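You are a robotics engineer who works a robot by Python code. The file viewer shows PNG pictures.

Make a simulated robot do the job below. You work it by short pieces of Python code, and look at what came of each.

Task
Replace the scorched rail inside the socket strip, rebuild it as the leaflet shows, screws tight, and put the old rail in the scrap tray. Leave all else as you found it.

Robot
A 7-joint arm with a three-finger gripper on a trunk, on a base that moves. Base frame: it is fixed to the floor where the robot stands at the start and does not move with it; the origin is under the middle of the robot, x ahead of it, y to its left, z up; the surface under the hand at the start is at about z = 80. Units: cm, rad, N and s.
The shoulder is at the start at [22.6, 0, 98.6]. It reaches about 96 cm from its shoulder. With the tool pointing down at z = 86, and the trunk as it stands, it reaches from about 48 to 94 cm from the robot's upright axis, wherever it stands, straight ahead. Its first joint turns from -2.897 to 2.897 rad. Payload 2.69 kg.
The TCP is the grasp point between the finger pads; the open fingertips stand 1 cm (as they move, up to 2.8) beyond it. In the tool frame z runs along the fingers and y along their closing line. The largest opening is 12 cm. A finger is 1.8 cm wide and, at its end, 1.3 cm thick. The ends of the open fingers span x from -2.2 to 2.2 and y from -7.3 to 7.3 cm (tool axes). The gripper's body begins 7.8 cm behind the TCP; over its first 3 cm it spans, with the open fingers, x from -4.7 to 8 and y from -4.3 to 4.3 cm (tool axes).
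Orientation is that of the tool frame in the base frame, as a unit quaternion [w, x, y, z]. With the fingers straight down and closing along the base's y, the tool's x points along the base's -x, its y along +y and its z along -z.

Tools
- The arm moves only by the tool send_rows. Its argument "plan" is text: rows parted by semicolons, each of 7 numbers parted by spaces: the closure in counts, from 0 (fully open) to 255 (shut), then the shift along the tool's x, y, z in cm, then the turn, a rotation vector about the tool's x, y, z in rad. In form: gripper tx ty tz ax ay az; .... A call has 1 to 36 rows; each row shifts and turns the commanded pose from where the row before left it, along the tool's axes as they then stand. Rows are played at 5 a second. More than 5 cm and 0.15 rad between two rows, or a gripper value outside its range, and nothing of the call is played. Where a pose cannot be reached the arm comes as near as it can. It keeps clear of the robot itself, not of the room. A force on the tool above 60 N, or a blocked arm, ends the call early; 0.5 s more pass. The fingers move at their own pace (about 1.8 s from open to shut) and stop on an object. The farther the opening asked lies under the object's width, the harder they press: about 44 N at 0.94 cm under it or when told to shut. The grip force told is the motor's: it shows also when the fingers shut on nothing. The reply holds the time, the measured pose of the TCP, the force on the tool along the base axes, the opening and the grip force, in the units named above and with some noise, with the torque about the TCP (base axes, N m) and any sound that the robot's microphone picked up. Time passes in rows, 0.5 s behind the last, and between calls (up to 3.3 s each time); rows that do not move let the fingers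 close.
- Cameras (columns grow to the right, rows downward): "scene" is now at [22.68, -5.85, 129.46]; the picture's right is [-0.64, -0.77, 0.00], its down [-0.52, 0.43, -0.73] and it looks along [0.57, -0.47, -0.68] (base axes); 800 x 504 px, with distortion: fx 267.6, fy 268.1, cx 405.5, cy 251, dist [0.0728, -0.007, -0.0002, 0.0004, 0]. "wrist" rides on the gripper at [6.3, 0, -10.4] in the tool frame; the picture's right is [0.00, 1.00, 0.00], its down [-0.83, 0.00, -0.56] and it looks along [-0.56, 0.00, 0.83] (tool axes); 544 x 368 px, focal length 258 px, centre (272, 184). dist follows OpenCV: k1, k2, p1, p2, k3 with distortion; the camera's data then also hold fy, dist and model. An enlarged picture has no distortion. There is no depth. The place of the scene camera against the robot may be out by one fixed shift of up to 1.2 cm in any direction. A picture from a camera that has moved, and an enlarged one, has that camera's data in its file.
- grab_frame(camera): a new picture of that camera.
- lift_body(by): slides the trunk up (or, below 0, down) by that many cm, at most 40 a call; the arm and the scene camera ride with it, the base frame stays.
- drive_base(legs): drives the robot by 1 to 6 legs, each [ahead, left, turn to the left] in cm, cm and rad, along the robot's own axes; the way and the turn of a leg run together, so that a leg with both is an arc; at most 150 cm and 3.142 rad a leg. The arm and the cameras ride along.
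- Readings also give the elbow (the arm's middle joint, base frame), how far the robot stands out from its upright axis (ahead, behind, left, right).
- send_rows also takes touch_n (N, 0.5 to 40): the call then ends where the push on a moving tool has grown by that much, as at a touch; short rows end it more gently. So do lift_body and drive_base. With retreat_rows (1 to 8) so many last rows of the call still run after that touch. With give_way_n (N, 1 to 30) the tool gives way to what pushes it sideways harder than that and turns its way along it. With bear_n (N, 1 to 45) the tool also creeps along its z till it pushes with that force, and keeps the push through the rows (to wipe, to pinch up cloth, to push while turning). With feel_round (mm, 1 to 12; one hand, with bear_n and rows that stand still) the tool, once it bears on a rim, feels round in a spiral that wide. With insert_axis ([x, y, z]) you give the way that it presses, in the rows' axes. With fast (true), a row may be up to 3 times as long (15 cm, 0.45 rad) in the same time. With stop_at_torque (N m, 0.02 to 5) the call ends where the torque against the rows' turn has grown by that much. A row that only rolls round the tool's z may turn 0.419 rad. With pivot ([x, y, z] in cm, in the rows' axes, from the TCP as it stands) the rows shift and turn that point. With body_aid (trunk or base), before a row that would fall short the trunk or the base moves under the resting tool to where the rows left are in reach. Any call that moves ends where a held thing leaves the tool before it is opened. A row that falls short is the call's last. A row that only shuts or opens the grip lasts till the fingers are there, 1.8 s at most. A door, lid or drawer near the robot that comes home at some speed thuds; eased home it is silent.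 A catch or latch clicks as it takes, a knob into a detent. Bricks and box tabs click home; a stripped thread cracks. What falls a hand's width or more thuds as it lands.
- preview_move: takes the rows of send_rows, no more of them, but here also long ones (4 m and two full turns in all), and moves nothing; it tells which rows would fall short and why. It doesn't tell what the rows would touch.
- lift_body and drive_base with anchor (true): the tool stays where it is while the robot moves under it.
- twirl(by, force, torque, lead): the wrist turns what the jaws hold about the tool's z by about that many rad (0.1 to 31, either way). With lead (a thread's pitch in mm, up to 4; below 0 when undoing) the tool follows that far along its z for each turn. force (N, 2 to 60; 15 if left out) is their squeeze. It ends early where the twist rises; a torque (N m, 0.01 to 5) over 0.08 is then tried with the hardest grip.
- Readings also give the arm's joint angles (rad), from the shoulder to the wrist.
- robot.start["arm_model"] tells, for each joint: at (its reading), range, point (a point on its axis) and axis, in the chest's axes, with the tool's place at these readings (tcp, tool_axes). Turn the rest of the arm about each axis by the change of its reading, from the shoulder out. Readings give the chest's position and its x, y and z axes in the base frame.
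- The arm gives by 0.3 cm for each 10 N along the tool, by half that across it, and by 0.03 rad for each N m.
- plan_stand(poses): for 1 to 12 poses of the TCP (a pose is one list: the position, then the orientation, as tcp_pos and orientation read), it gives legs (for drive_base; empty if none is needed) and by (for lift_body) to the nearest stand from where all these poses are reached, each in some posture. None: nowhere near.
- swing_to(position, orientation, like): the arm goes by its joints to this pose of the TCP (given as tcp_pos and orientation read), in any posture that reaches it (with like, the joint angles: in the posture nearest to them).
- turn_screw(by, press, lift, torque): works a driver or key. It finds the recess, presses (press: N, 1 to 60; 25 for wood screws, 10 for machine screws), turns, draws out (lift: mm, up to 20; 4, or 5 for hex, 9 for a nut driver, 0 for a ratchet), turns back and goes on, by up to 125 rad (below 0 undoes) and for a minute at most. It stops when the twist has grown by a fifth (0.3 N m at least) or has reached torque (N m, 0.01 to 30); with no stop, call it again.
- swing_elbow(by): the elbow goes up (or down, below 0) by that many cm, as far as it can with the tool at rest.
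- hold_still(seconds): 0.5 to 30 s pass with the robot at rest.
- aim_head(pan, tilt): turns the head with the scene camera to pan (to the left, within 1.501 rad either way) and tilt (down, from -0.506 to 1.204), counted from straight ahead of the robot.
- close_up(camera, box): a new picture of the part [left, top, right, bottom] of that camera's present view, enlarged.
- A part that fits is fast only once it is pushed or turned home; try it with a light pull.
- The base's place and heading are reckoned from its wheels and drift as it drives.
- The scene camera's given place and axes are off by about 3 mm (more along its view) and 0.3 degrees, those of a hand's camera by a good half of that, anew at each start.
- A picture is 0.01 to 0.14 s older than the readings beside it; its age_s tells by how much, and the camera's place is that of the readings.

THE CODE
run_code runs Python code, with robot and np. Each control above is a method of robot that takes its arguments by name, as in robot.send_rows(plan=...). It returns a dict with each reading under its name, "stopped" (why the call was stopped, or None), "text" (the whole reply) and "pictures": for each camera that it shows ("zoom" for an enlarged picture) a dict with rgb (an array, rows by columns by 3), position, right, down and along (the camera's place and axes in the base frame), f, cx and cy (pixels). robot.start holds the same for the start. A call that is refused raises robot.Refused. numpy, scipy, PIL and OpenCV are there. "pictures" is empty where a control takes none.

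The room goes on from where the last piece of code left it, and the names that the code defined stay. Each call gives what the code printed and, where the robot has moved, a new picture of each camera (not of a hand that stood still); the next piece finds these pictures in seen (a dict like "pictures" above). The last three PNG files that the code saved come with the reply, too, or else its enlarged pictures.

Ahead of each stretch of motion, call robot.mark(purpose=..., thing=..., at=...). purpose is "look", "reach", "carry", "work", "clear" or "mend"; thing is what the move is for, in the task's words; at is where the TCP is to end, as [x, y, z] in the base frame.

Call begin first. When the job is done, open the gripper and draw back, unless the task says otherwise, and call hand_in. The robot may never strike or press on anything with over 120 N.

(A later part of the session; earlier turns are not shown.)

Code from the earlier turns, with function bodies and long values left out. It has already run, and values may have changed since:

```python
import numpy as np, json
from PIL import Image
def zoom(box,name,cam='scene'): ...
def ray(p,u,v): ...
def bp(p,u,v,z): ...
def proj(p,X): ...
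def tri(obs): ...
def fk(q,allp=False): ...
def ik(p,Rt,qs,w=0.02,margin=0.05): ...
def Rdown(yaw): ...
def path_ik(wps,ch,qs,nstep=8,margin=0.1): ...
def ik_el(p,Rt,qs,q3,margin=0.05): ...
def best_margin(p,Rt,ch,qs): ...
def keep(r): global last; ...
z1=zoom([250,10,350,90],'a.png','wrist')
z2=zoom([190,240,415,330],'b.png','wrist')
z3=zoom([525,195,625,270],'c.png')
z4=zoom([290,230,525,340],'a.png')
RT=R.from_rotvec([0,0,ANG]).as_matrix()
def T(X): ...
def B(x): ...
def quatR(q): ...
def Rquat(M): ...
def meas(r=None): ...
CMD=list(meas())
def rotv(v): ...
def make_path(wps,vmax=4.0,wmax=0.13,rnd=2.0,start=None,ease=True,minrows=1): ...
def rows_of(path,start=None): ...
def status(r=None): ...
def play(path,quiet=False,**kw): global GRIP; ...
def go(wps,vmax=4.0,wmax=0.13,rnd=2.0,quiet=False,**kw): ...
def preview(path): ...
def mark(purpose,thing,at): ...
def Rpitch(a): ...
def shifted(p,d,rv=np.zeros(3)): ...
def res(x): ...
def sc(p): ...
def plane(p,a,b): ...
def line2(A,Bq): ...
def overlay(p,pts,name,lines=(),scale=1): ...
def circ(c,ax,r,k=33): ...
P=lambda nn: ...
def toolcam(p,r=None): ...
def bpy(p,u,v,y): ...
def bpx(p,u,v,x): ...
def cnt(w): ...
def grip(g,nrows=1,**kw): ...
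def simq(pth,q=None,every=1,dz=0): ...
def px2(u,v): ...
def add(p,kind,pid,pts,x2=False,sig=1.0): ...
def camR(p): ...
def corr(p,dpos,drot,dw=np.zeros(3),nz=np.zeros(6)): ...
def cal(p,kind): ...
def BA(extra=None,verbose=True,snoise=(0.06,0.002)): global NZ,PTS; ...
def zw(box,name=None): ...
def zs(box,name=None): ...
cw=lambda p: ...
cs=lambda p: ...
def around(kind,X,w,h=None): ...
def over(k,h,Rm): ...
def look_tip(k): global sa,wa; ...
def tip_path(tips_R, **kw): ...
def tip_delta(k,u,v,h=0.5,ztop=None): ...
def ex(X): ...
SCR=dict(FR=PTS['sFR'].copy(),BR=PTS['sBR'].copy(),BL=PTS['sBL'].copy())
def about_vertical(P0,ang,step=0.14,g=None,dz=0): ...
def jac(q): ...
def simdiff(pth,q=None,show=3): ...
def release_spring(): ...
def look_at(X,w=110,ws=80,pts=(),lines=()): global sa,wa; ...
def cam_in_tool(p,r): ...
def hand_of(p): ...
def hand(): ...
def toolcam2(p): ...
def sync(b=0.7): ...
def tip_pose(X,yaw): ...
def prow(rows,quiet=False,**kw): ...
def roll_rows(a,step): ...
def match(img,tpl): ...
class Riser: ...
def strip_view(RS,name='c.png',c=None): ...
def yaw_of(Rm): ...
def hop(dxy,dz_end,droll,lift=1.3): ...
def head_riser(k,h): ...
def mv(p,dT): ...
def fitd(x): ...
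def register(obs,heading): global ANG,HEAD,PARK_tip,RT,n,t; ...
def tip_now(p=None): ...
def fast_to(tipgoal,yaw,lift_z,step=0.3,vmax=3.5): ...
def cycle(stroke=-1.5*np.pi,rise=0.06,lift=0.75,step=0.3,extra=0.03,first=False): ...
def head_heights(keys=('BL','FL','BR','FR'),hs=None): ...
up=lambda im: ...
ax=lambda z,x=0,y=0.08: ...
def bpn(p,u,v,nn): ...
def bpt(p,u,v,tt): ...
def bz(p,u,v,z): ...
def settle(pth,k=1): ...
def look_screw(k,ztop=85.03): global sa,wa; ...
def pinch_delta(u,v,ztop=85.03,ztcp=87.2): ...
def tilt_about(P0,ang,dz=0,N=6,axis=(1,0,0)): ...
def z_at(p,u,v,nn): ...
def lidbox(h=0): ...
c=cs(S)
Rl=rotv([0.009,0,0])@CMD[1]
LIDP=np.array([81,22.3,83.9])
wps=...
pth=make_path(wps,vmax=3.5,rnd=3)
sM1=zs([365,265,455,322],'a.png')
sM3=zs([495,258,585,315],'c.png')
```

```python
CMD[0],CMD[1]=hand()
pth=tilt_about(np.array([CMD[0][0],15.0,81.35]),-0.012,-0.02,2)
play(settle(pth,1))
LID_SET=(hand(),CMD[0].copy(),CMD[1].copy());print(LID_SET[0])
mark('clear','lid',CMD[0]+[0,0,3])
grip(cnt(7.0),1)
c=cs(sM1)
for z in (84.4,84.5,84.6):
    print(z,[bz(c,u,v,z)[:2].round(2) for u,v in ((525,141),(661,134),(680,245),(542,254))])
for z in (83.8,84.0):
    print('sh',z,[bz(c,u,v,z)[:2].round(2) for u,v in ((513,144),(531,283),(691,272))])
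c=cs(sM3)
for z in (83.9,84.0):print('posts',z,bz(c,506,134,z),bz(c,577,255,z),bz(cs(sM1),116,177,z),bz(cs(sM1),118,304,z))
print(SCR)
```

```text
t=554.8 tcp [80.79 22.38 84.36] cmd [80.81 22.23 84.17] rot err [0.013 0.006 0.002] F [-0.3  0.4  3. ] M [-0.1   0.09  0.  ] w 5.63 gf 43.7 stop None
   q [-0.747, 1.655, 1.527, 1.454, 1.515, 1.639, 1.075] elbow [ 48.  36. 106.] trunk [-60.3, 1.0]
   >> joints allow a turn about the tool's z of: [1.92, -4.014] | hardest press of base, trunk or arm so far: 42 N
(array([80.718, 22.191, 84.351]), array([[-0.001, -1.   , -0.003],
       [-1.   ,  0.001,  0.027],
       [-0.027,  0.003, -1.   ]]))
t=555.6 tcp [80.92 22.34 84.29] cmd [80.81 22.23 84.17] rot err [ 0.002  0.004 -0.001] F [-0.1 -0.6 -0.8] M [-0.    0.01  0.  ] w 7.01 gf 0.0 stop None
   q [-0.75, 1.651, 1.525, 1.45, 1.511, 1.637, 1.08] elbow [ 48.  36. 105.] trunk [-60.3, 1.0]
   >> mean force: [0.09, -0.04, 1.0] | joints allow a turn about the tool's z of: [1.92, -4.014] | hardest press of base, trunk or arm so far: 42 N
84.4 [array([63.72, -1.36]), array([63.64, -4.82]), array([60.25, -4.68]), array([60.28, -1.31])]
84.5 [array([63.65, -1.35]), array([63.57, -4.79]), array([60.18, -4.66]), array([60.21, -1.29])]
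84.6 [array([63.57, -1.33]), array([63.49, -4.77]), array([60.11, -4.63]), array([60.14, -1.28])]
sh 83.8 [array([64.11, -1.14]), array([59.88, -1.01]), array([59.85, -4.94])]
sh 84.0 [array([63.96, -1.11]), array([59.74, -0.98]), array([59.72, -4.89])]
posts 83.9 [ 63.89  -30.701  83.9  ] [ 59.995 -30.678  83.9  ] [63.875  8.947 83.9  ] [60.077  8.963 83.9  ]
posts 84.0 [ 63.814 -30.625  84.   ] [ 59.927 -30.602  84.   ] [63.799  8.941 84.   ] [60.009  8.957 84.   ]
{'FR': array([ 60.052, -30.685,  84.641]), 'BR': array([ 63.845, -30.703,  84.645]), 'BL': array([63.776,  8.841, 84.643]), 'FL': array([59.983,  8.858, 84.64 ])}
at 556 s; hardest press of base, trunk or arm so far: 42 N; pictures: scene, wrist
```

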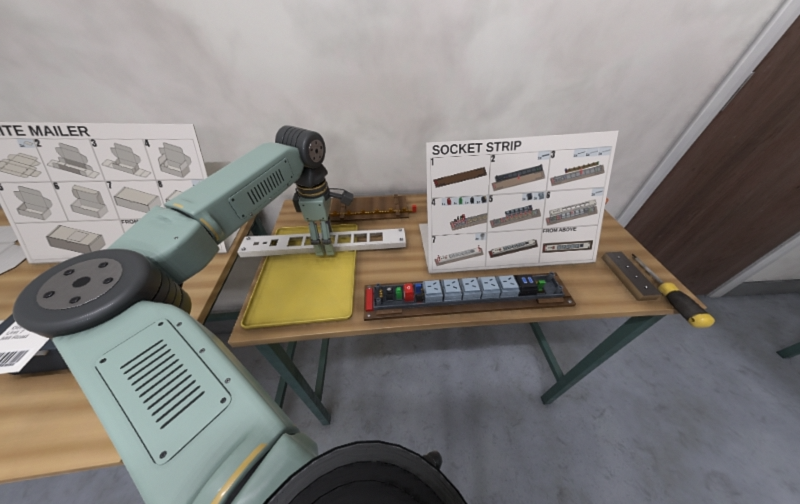

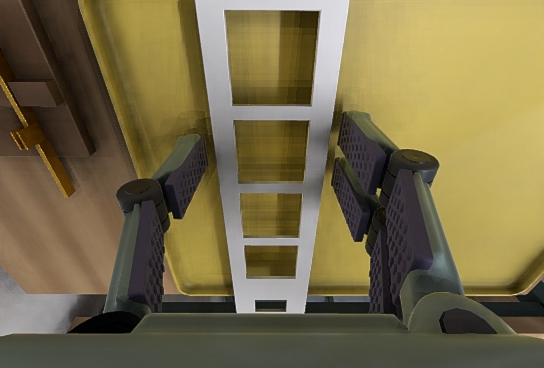

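```python
W_lidrest=robot.grab_frame(camera='wrist')['pictures']['wrist']
RD=Rdown(np.pi/2)
MT=[-3.05,-7.3,-11.55,-15.8,-20.05,-24.3];MN=61.9
tg=np.array([MN+0.08,MT[5]-0.4,88.3])
mark('reach','USB module',[tg[0],tg[1],85.3])
wps=[(np.r_[CMD[0][:2],88.0],RD,None),(np.array([65,12,90]),RD,cnt(6.2)),(np.array([62.2,-5,90]),RD,cnt(5.8)),(np.r_[tg[:2],89.6],RD,None),(tg,RD,None)]
pth=make_path(wps,vmax=4.0,rnd=2.0);print(len(pth))
play(settle(pth))
print(hand())
wa=zw([162,60,382,209],'a.png')
```

```text
17
t=559.5 tcp [ 61.96 -24.67  87.97] cmd [ 61.98 -24.7   88.3 ] rot err [0.007 0.003 0.002] F [-1.   0.6  0.1] M [ 0.01  0.04 -0.04] w 5.8 gf 0.0 stop None
   q [0.028, 1.817, 1.548, 1.772, 1.321, 1.55, -0.017] elbow [ 59.  11. 112.] trunk [-60.3, 1.0]
   >> joints allow a turn about the tool's z of: [2.967, -3.142] | hardest press of base, trunk or arm so far: 42 N
(array([ 61.868, -24.711,  87.949]), array([[ 0.002, -1.   , -0.003],
       [-1.   , -0.002,  0.006],
       [-0.006,  0.003, -1.   ]]))
at 559 s; hardest press of base, trunk or arm so far: 42 N; pictures: scene, wrist, a.png
```

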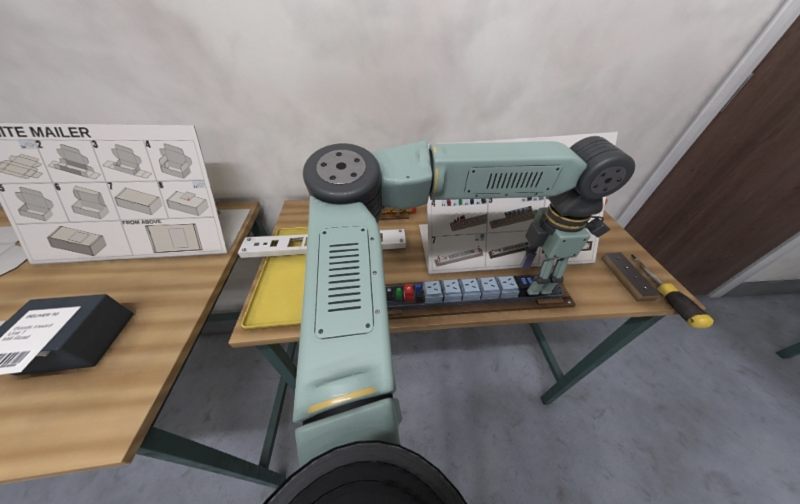

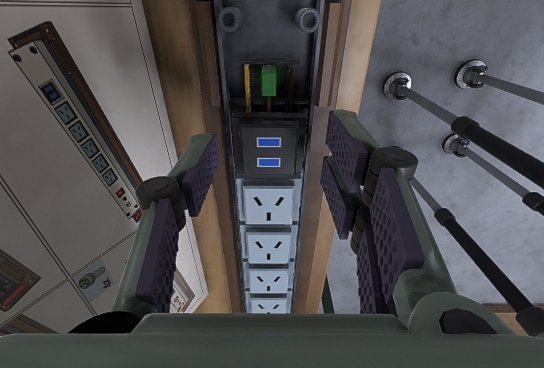

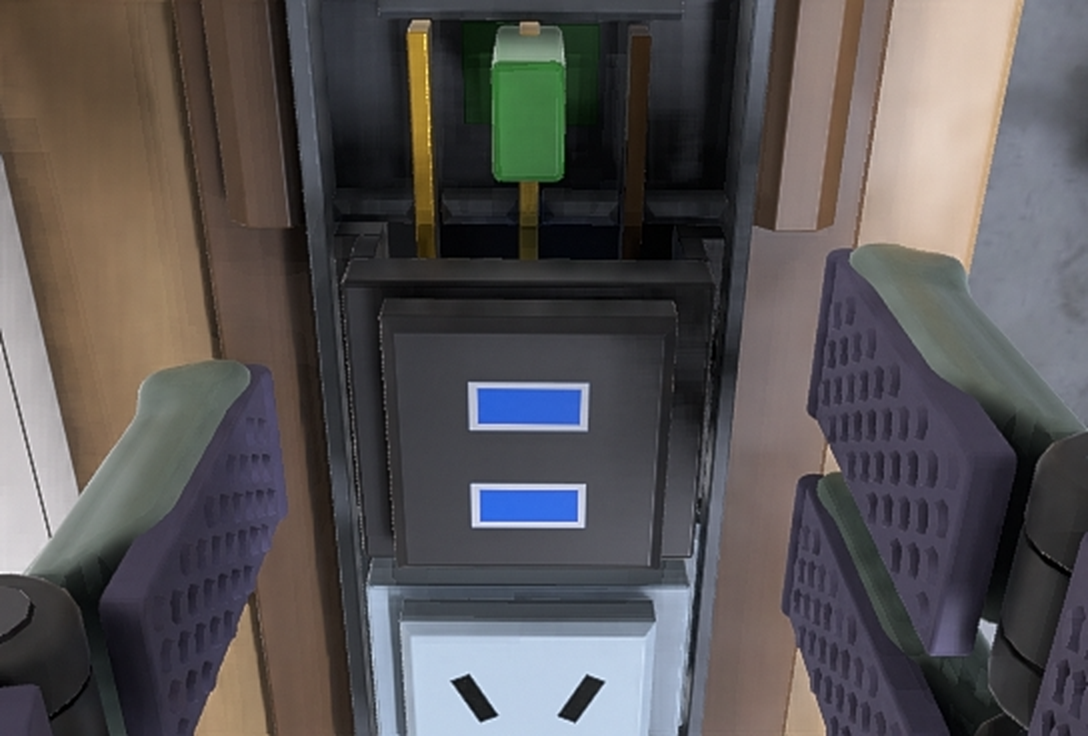

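```python
import cv2
def rect(c,X0,z,half=2.6,res=0.02):
    """top view on plane z: columns = -t (right), rows = -n (toward the robot)"""
    N=int(2*half/res);g=(np.arange(N)-(N-1)/2)*res
    tt,nn=np.meshgrid(X0[1]-g,X0[0]-g)
    P=np.stack([nn,tt,np.full_like(nn,z)],-1).reshape(-1,3)@RT.T
    D=P-c['position'];x=D@c['right'];y=D@c['down'];w=D@c['along']
    u=(c['cx']+c['f']*x/w).reshape(N,N).astype(np.float32);v=(c['cy']+c.get('fy',c['f'])*y/w).reshape(N,N).astype(np.float32)
    im=cv2.remap(c['rgb'],u,v,cv2.INTER_CUBIC)
    f=lambda col,row:np.array([X0[0]-(row-(N-1)/2)*res,X0[1]-(col-(N-1)/2)*res,z])
    return im,f
print(B(np.array([1.,2,3])),RT@np.array([1.,2,3]))
c=cw(wa);print(c.keys())
wb=zw([172,100,372,235]);c=cw(wb)
ims=[]
for k in (5,4):
    im,f=rect(c,[MN,MT[k]],84.55,2.6,0.01);ims.append(im)
Image.fromarray(np.hstack(ims)).save('a.png')
```

```text
[1.687 1.467 3.   ] [1.687 1.467 3.   ]
dict_keys(['position', 'right', 'down', 'along', 'f', 'cx', 'cy', 'age_s', 'rgb'])
at 559 s; hardest press of base, trunk or arm so far: 42 N; pictures: a.png
```

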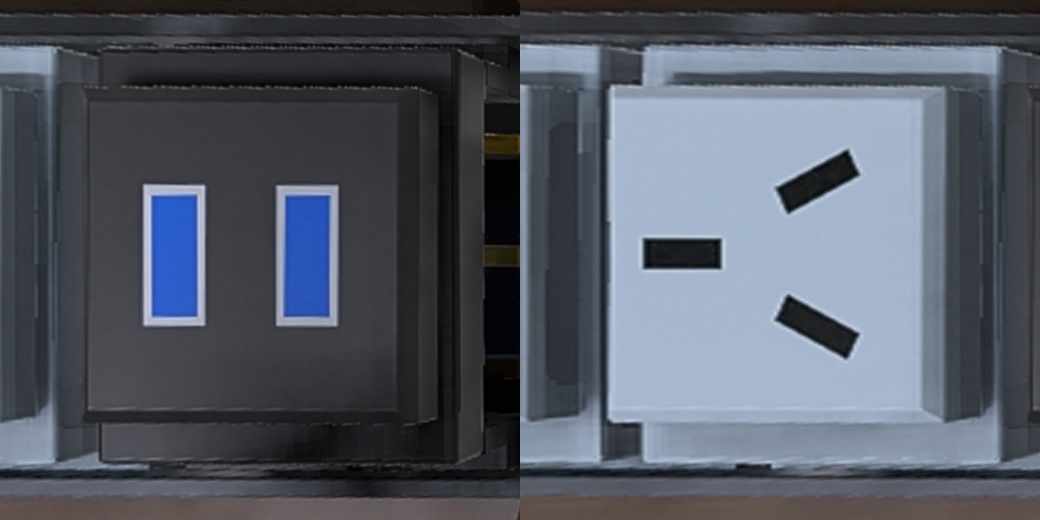

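```python
from scipy import ndimage as ndi
def find_mod(X0,ztop,usb=False,p=None,save=None,half=2.3):
    p=p or zw(around('w',[X0[0],X0[1],ztop],170));c=cw(p)
    im,f=rect(c,X0,ztop,half,0.01);g=im.astype(float)
    if usb: m=(g[...,2]-g[...,0]>70);amin,amax=3000,9000
    else:
        L=g.mean(-1);m=L<0.42*np.median(L[130:330,130:330]);amin,amax=1500,3600
    m=ndi.binary_opening(m,iterations=3);lb,n_=ndi.label(m);bl=[]
    for i in range(1,n_+1):
        rr,cc=np.nonzero(lb==i)
        if amin<len(rr)<amax and rr.min()>0 and cc.min()>0 and rr.max()<m.shape[0]-1 and cc.max()<m.shape[1]-1: bl.append(f(cc.mean(),rr.mean()))
    model=np.array([[0,0.667],[0,-0.667]]) if usb else np.array([[0,0.83],[0.725,-0.525],[-0.725,-0.525]])
    import itertools;best=None
    for pm in itertools.permutations(range(len(bl)),len(model)):
        Q=np.array([bl[i][:2] for i in pm]);a=model-model.mean(0);b=Q-Q.mean(0)
        ang=np.arctan2((a[:,0]*b[:,1]-a[:,1]*b[:,0]).sum(),(a*b).sum())
        if abs(ang)>0.6:continue
        M=rotv([0,0,ang])[:2,:2];e=np.abs(a@M.T-b).max();sc=np.sqrt((b**2).sum()/(a**2).sum())
        if best is None or e<best[0]:best=(e,Q.mean(0)-M@model.mean(0),ang,sc)
    if save:Image.fromarray(im).save(save)
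    if best is None or best[0]>0.12: Image.fromarray(im).save('c.png');raise Exception('module not found %s %s'%(best,bl))
    tp,Rm=hand_of(p);X=np.r_[best[1],ztop]
    return dict(X=X,ang=best[2],sc=best[3],tp=tp,R=Rm,loc=Rm.T@(X-tp),dyaw=best[2]+np.pi/2-yaw_of(Rm),p=p)
def show(m):print('  module',m['X'].round(2),'ang %.3f scale %.3f'%(m['ang'],m['sc']),'in tool',m['loc'].round(2),'dyaw %.3f'%m['dyaw'],'hand',m['tp'].round(2))
m=find_mod([MN,MT[5]],84.55,True);show(m);m5=find_mod([MN,MT[4]],84.55);show(m5)
OFF=np.array([-0.4,0.08])
tgt=np.r_[m['X'][:2]+[0.08,-0.4],85.3];print(tgt,CMD[0])
tgt[:2]+=0.5*(CMD[0]-m['tp'])[:2]
play(settle(make_path([(tgt,RD,cnt(5.3))],vmax=1.3)),touch_n=6)
m=find_mod([MN,MT[5]],84.55,True,save='c.png');show(m)
```

```text
module [ 61.94 -24.1   84.55] ang -0.004 scale 1.000 in tool [-0.59 -0.08  3.4 ] dyaw -0.006 hand [ 61.87 -24.71  87.95]
  module [ 61.96 -19.9   84.55] ang -0.004 scale 1.000 in tool [-4.79 -0.11  3.43] dyaw -0.006 hand [ 61.87 -24.71  87.95]
[ 62.02  -24.505  85.3  ] [ 61.98 -24.7   88.3 ]
t=561.2 tcp [ 62.2  -24.46  85.13] cmd [ 62.08 -24.5   85.3 ] rot err [0.007 0.003 0.002] F [-0.6  0.1  2.7] M [-0.03  0.03 -0.01] w 5.29 gf 0.4 stop None
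   q [0.024, 1.782, 1.592, 1.789, 1.365, 1.51, -0.023] elbow [ 59.  11. 110.] trunk [-60.3, 1.0]
   >> joints allow a turn about the tool's z of: [2.967, -3.142] | hardest press of base, trunk or arm so far: 42 N
  module [ 61.8  -24.08  84.55] ang -0.001 scale 0.994 in tool [-0.37  0.1   0.5 ] dyaw -0.004 hand [ 61.9  -24.45  85.05]
at 561 s; hardest press of base, trunk or arm so far: 42 N; pictures: scene, wrist, c.png
```

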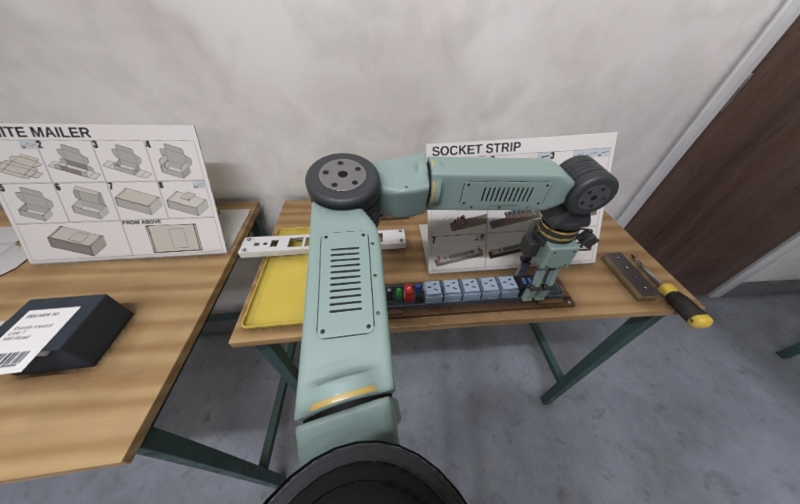

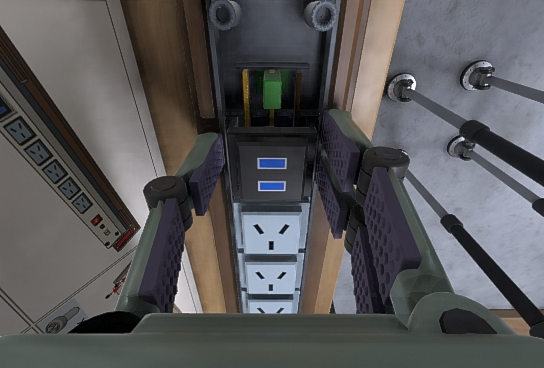

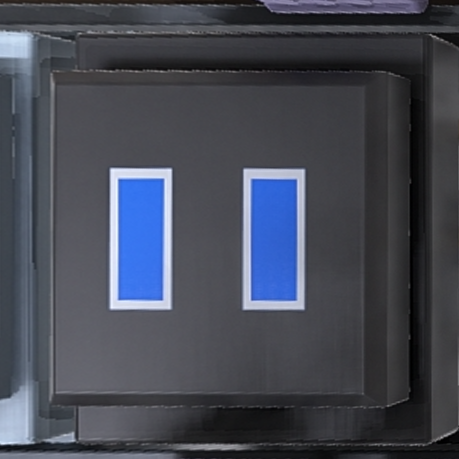

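```python
GM=cnt(3.75)
p=CMD[0]+[0,0,0.38]
play([(p,RD,cnt(5.3)),(p,RD,GM),(p,RD,GM),(p,RD,GM)])
m=find_mod([MN,MT[5]],84.55,True);show(m)
SEAT={5:dict(cmd=CMD[0].copy(),m=m,W=robot.grab_frame(camera='wrist')['pictures']['wrist'])}
mark('carry','USB module',[63,19.5,84])
play(settle(make_path([(CMD[0]+[0,0,1.0],None,None)],vmax=0.3),1),touch_n=4)
sa=zs(around('s',[MN,-26,83],80),'b.png');wa=zw([192,60,352,168],'a.png')
```

```text
t=562.5 tcp [ 62.13 -24.41  85.36] cmd [ 62.08 -24.5   85.68] rot err [ 0.004  0.009 -0.   ] F [-3.7 -0.2 -2.1] M [-0.03  0.08  0.02] w 4.4 gf 24.9 stop None
   q [0.024, 1.784, 1.587, 1.784, 1.356, 1.515, -0.016] elbow [ 60.  12. 110.] trunk [-60.3, 1.0]
   >> mean force: [-2.43, 1.16, -2.0] | joints allow a turn about the tool's z of: [2.967, -3.142] | hardest press of base, trunk or arm so far: 42 N
  module [ 62.08 -24.01  84.55] ang -0.008 scale 1.002 in tool [-0.39  0.07  0.8 ] dyaw -0.008 hand [ 62.16 -24.41  85.35]
t=563.9 tcp [ 62.1  -24.42  86.25] cmd [ 62.08 -24.5   86.68] rot err [-0.004  0.005  0.002] F [-0.4  0.1 -4.3] M [-0.25 -0.02  0.08] w 4.4 gf 24.6 stop None
   q [0.017, 1.794, 1.573, 1.784, 1.347, 1.518, -0.017] elbow [ 59.  12. 111.] trunk [-60.3, 1.0]
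   >> joints allow a turn about the tool's z of: [2.967, -3.142] | hardest press of base, trunk or arm so far: 42 N
at 564 s; hardest press of base, trunk or arm so far: 42 N; pictures: scene, wrist, b.png, a.png
```

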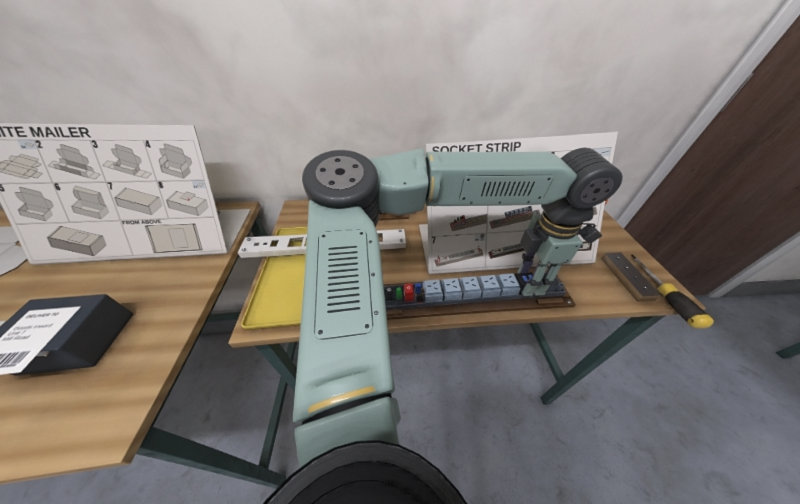

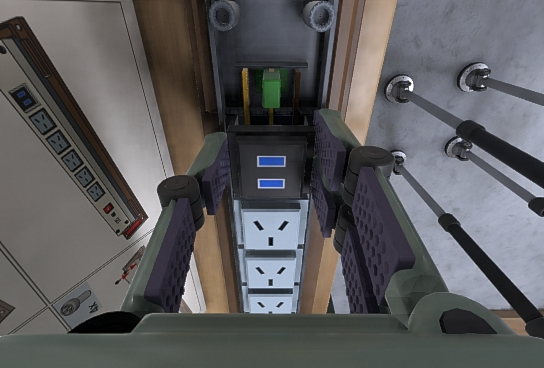

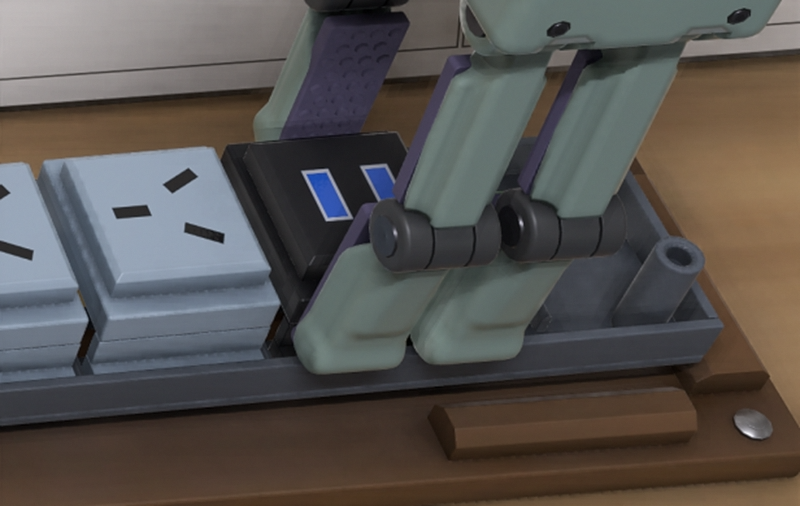

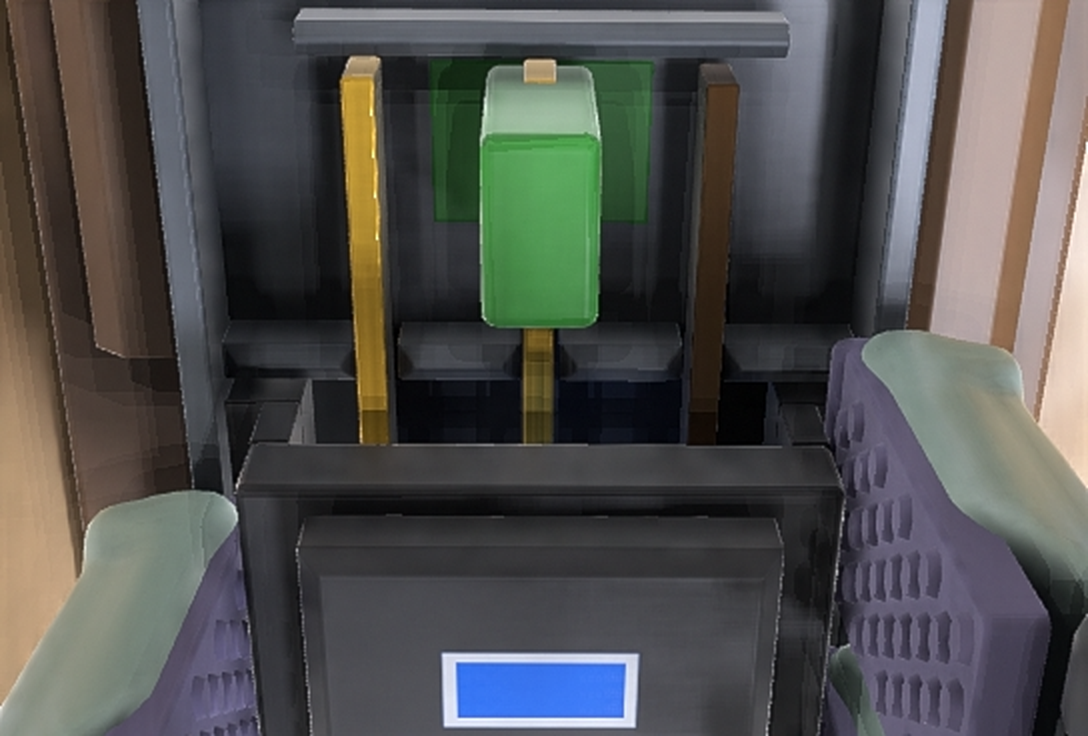

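```python
def mF(r=None):
    r=r or last
    return T(np.array(r['mean force'])) if 'mean force' in r else T(r['wrist_force'])
mark('mend','USB module',CMD[0]+[-0.08,0,-0.85])
play(settle(make_path([(CMD[0]+[-0.08,0.03,-0.85],None,None)],vmax=0.3),4))
print('mean (table frame)',mF())
m=find_mod([MN,MT[5]],84.65,True);show(m);m5=find_mod([MN,MT[4]],84.55);show(m5)
sa=zs(around('s',[MN,-26,83],80),'b.png');wa=zw([192,60,352,168],'a.png')
```

```text
t=565.8 tcp [ 62.19 -24.44  85.47] cmd [ 62.   -24.47  85.83] rot err [ 0.011  0.005 -0.   ] F [-0.5 -3.5 -1.8] M [ 0.18 -0.04  0.02] w 4.4 gf 25.2 stop None
   q [0.026, 1.789, 1.588, 1.784, 1.356, 1.518, -0.019] elbow [ 60.  11. 111.] trunk [-60.3, 1.0]
   >> mean force: [-1.68, -3.33, -1.94] | joints allow a turn about the tool's z of: [2.967, -3.142] | hardest press of base, trunk or arm so far: 42 N
mean (table frame) [-0.283 -3.719 -1.94 ]
  module [ 61.86 -24.02  84.65] ang -0.004 scale 0.992 in tool [-0.38  0.07  0.77] dyaw -0.003 hand [ 61.92 -24.41  85.41]
  module [ 61.88 -19.73  84.55] ang -0.005 scale 1.008 in tool [-4.67  0.05  0.91] dyaw -0.004 hand [ 61.92 -24.41  85.41]
at 566 s; hardest press of base, trunk or arm so far: 42 N; pictures: scene, wrist, b.png, a.png
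```

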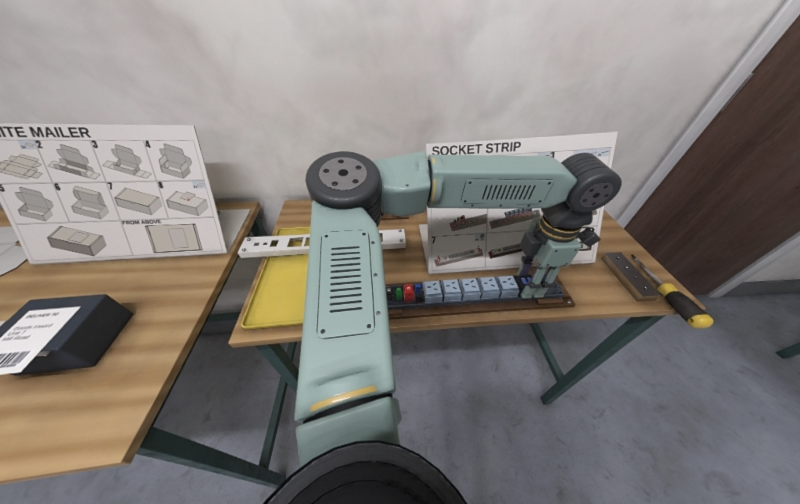

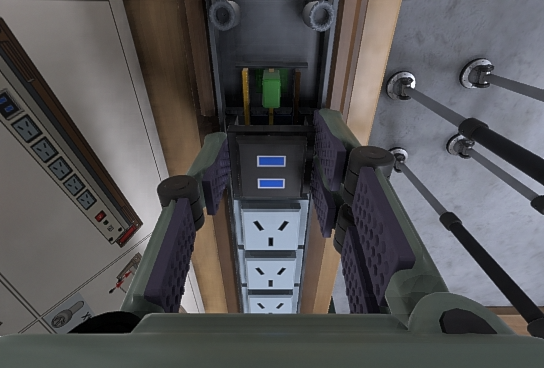

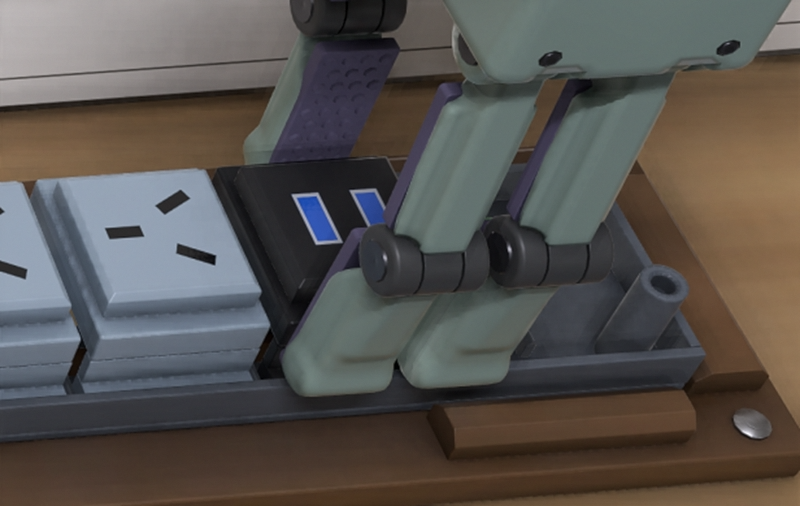

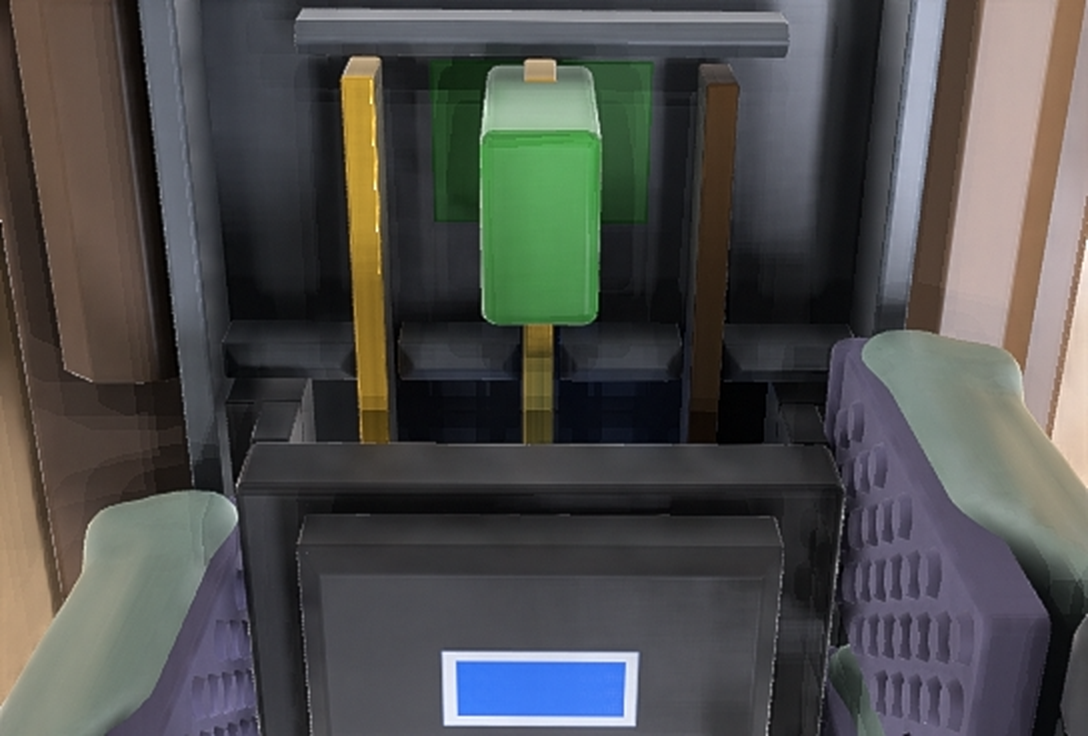

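```python
def gam(p,name,g=0.5,scale=2):
    a=(255*(p['rgb']/255.)**g).astype(np.uint8);Image.fromarray(a).resize((a.shape[1]*scale,a.shape[0]*scale),Image.LANCZOS).save(name)
wa=zw([217,100,327,174]);gam(wa,'a.png',0.45)
for k in ['zA','zB','zC','z1','z2','z3','z4','z5']:
    p=globals()[k];print(k,p['f'],p['cx'],p['cy'],p['position'])
Image.fromarray(np.vstack([np.hstack([z1['rgb'][:500,:800],z2['rgb'][:500,:800]]),np.hstack([z3['rgb'][:500,:800],z4['rgb'][:500,:800]])])).save('b.png')
```

```text
zA 811.2 283.9 417.9 [ 22.68  -5.85 129.46]
zB 943.7 367.9 134.3 [ 22.68  -5.85 129.46]
zC 1249.9 -318.8 371.7 [ 22.68  -5.85 129.46]
z1 1184.5 143.2 800.4 [ 59.14 -17.33 103.35]
z2 622.6 198.3 -60.2 [ 59.14 -17.33 103.35]
z3 1837.4 -725.4 377.3 [ 24.76  -8.92 129.  ]
z4 923.5 393.4 136.8 [ 24.76  -8.92 129.  ]
z5 1989.8 2083.7 -548.2 [ 24.76  -8.92 129.  ]
Traceback (most recent call last):
  File "code131", line 7, in <module>
    Image.fromarray(np.vstack([np.hstack([z1['rgb'][:500,:800],z2['rgb'][:500,:800]]),np.hstack([z3['rgb'][:500,:800],z4['rgb'][:500,:800]])])).save('b.png')
                    ~~~~~~~~~^^^^^^^^^^^^^^^^^^^^^^^^^^^^^^^^^^^^^^^^^^^^^^^^^^^^^^^^^^^^^^^^^^^^^^^^^^^^^^^^^^^^^^^^^^^^^^^^^^^^^^^^^^^^^^^^^
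ValueError: all the input array dimensions except for the concatenation axis must match exactly, but along dimension 1, the array at index 0 has size 1088 and the array at index 1 has size 1600
at 566 s; hardest press of base, trunk or arm so far: 42 N; pictures: a.png
```

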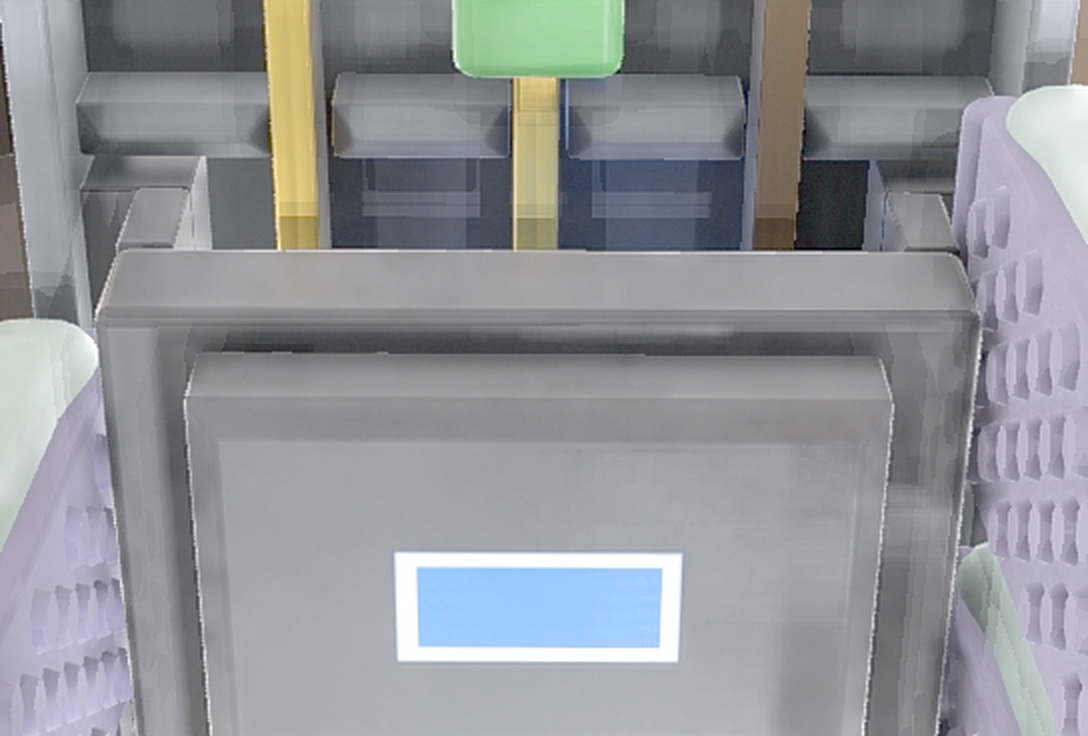

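```python
def sheet(keys,name,w=544,h=368,cols=3):
    ims=[np.array(Image.fromarray(globals()[k]['rgb']).resize((w,h))) for k in keys]
    while len(ims)%cols:ims.append(np.zeros((h,w,3),np.uint8))
    Image.fromarray(np.vstack([np.hstack(ims[i:i+cols]) for i in range(0,len(ims),cols)])).save(name)
sheet(['z1','z2','z3','z4','z5','w1','w2','w3','wt'],'a.png')
sheet(['w4','w5','w6','w7','zA','zB'],'b.png')
```

```text
at 566 s; hardest press of base, trunk or arm so far: 42 N; pictures: a.png, b.png
```

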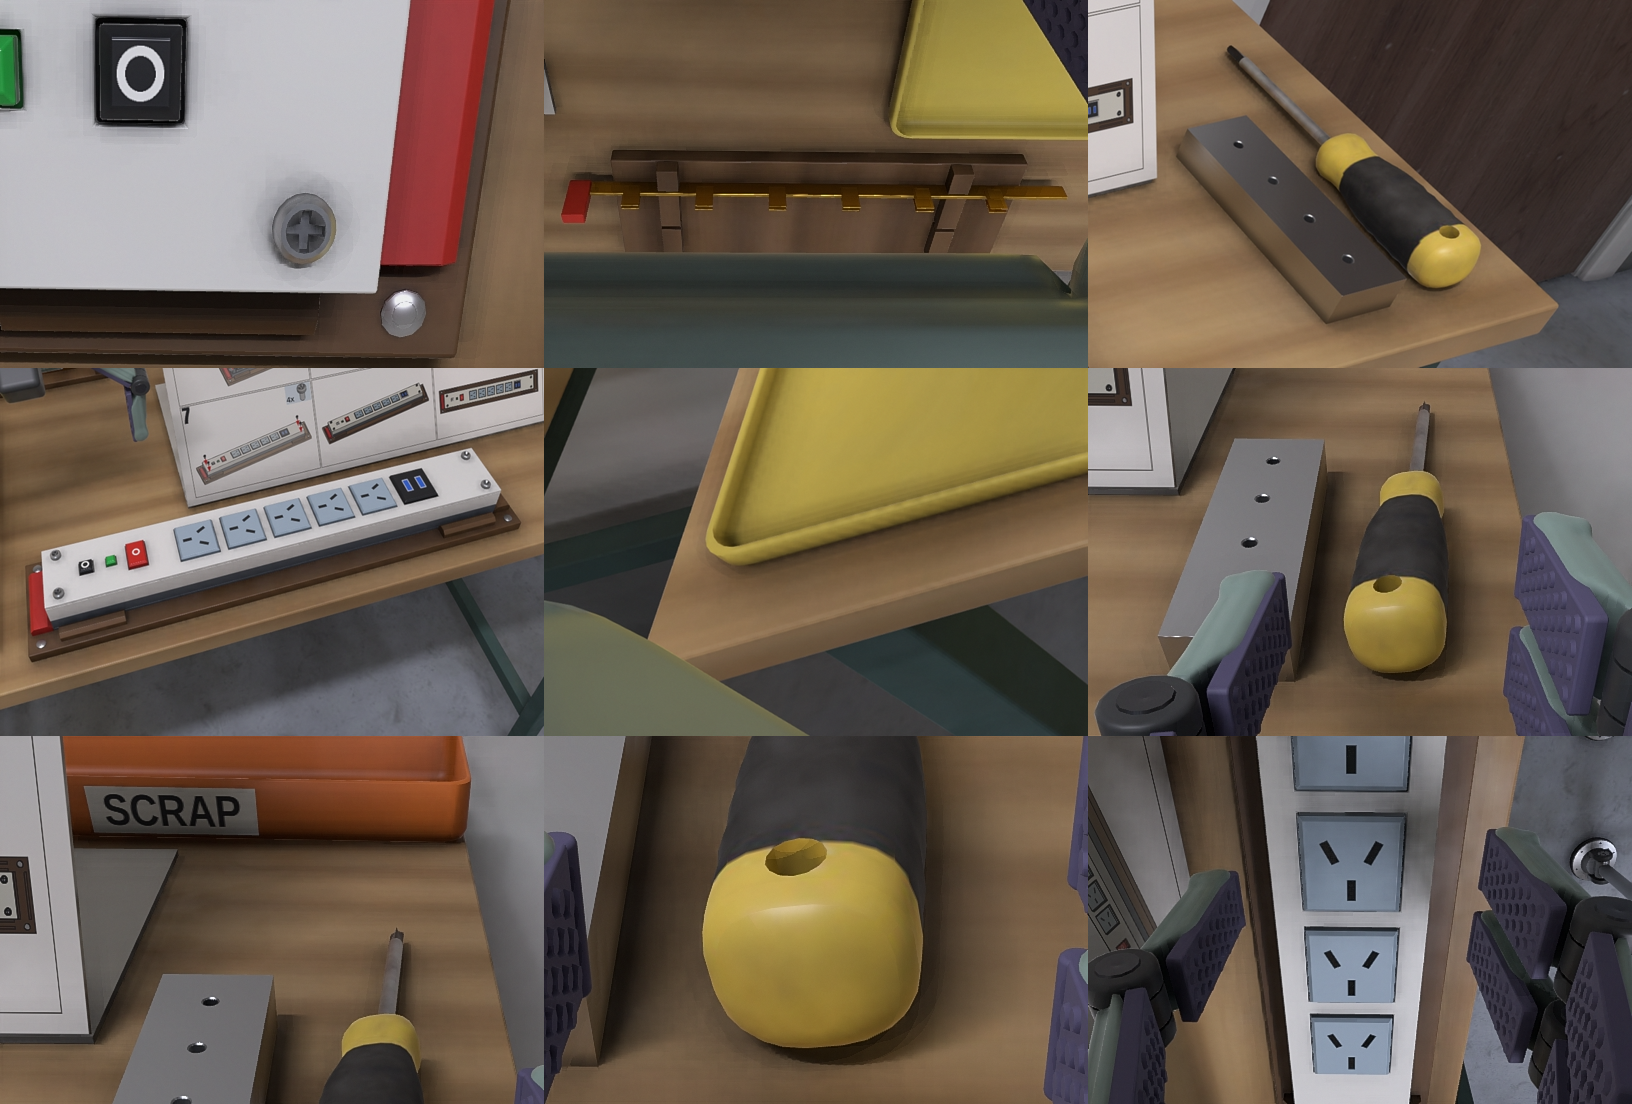

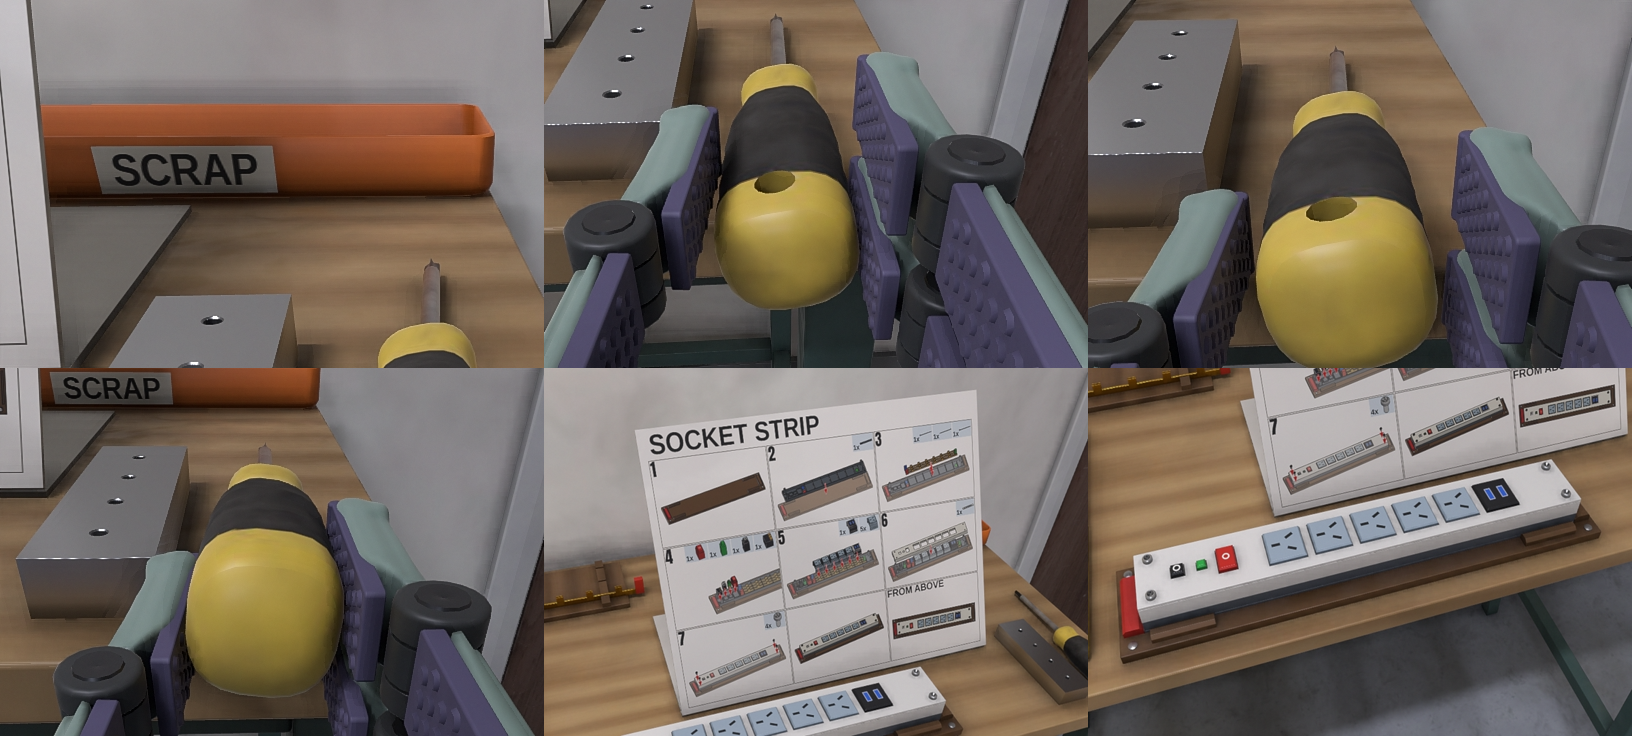

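```python
mark('work','USB module',CMD[0]+[0,0,0.3])
p=CMD[0]+[0,-0.03,-0.08]
play([(p,RD,cnt(4.9))],quiet=True)
play([(p,RD,GM)]*4);print('mean',mF())
wa0=zw([192,60,352,168])
play(settle(make_path([(p+[0,0,0.3],None,None)],vmax=0.1),4));print('mean',mF())
sa=zs(around('s',[MN,-26,83],80),'b.png');wa=zw([192,60,352,168],'a.png')
```

```text
t=568.8 tcp [ 62.12 -24.42  85.34] cmd [ 62.   -24.5   85.75] rot err [ 0.006  0.008 -0.   ] F [-0.2 -0.4  0.5] M [-0.01  0.01  0.01] w 4.39 gf 26.2 stop None
   q [0.024, 1.785, 1.588, 1.785, 1.358, 1.515, -0.019] elbow [ 59.  12. 111.] trunk [-60.5, 0.8]
   >> mean force: [-0.54, 0.16, -0.12] | joints allow a turn about the tool's z of: [2.967, -3.142] | hardest press of base, trunk or arm so far: 42 N
mean [-0.56  -0.058 -0.12 ]
t=570.6 tcp [ 62.17 -24.31  85.63] cmd [ 62.   -24.5   86.05] rot err [-0.001  0.006 -0.   ] F [-0.3 -0.2 -2.4] M [-0.17  0.01  0.01] w 4.39 gf 26.0 stop None
   q [0.021, 1.787, 1.583, 1.787, 1.356, 1.513, -0.019] elbow [ 60.  12. 111.] trunk [-60.5, 0.8]
   >> mean force: [-0.8, 0.1, -2.92] | joints allow a turn about the tool's z of: [2.967, -3.142] | hardest press of base, trunk or arm so far: 42 N
mean [-0.778 -0.213 -2.92 ]
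at 571 s; hardest press of base, trunk or arm so far: 42 N; pictures: scene, wrist, b.png, a.png
```

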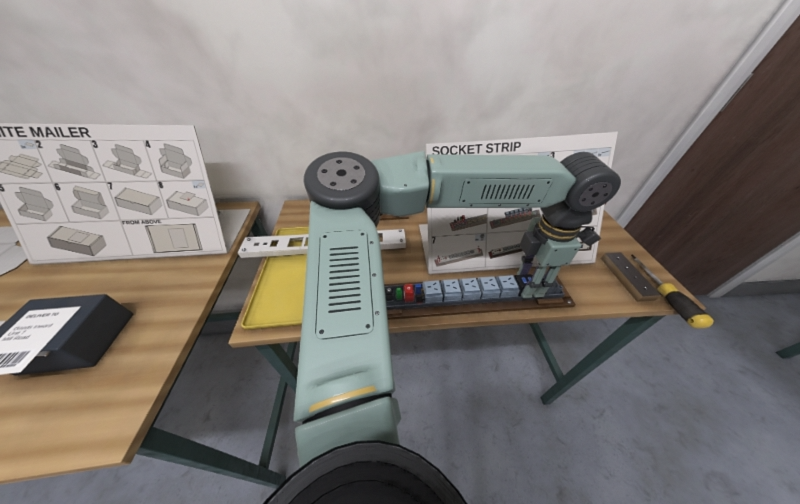

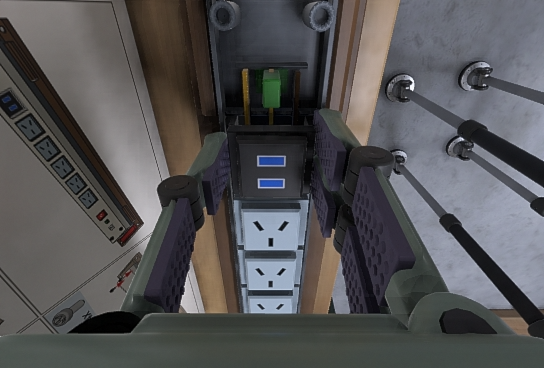

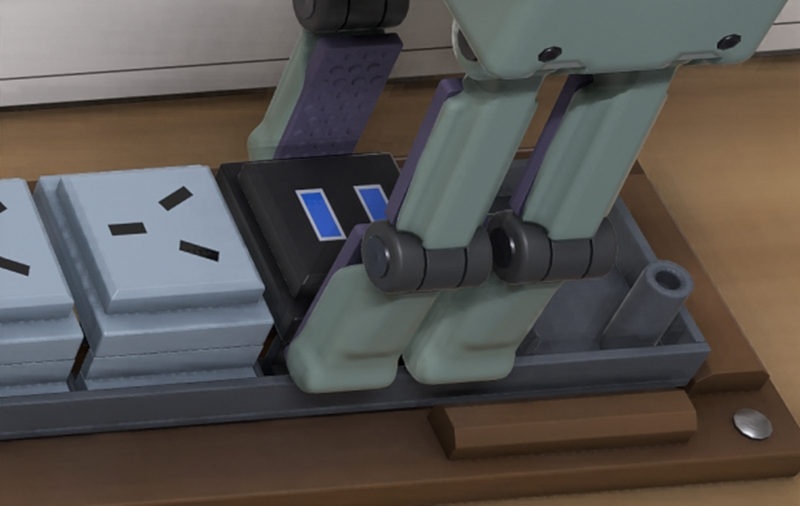

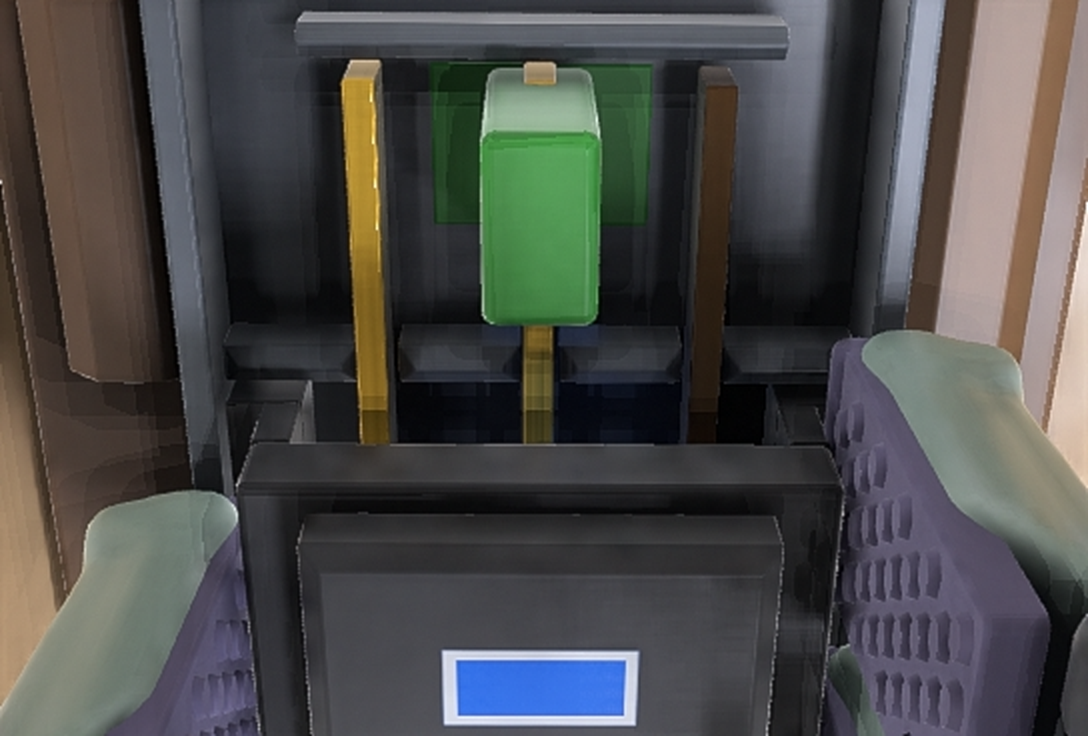

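```python
zU0=85.75
mark('work','socket strip base',np.r_[CMD[0][:2],zU0-0.5])
play(settle(make_path([(np.r_[CMD[0][:2],zU0-0.55],None,None)],vmax=0.25),2));print('mean',mF())
print(last['text'])
play(settle(make_path([(np.r_[CMD[0][:2],zU0+0.35],None,None)],vmax=0.25),3));print('mean',mF())
sa=zs(around('s',[MN,-26,83],80),'b.png');wa=zw([192,60,352,168],'a.png')
```

```text
t=572.1 tcp [ 62.   -24.43  85.37] cmd [ 62.  -24.5  85.2] rot err [ 0.004  0.002 -0.   ] F [ 0.8  0.9 10.4] M [0.07 0.05 0.02] w 4.39 gf 26.1 stop None
   q [0.026, 1.785, 1.588, 1.784, 1.36, 1.515, -0.019] elbow [ 59.  12. 110.] trunk [-60.5, 0.8]
   >> mean force: [-0.23, 0.81, 10.79] | joints allow a turn about the tool's z of: [2.967, -3.142] | hardest press of base, trunk or arm so far: 42 N
mean [-0.522  0.661 10.79 ]
time_s: 572.1
tcp_pos: [48.0, -46.23, 85.37]
orientation: [0.001, -0.556, 0.831, 0.002]
wrist_force: [1.1, 0.5, 10.4]
mean force: [-0.23, 0.81, 10.79]
torque: [0.08, 0.02, 0.02]
gripper_width: 4.39
grip_force: 26.1
joint angles: [0.026, 1.785, 1.588, 1.784, 1.36, 1.515, -0.019]
elbow: [59.24, -11.95, 110.27]
joints allow a turn about the tool's z of: [2.967, -3.142]
trunk travel left (down, up): [-60.5, 0.8]
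robot x, y, heading: [3.28, 2.47, -0.182]
stands out: [64.1, 30.6, 30.6, 48.9]
chest position: [15.66, 0.35, 102.8]
chest axes: [[0.984, -0.1781, 0.0006], [0.1781, 0.984, -0.0005], [-0.0005, 0.0006, 1.0]]
head pan, tilt: [-0.3, 0.801]
hardest press of base, trunk or arm so far: 42 N
t=573.8 tcp [ 62.12 -24.47  86.08] cmd [ 62.  -24.5  86.1] rot err [-0.001  0.006  0.002] F [-0.8 -0.1 -3.9] M [-0.26  0.   -0.02] w 4.39 gf 26.3 stop None
   q [0.019, 1.789, 1.58, 1.789, 1.353, 1.513, -0.017] elbow [ 60.  12. 111.] trunk [-60.5, 0.8]
   >> mean force: [-0.38, 0.27, -3.68] | joints allow a turn about the tool's z of: [2.967, -3.142] | hardest press of base, trunk or arm so far: 42 N
mean [-0.454  0.105 -3.68 ]
at 574 s; hardest press of base, trunk or arm so far: 42 N; pictures: scene, wrist, b.png, a.png
```

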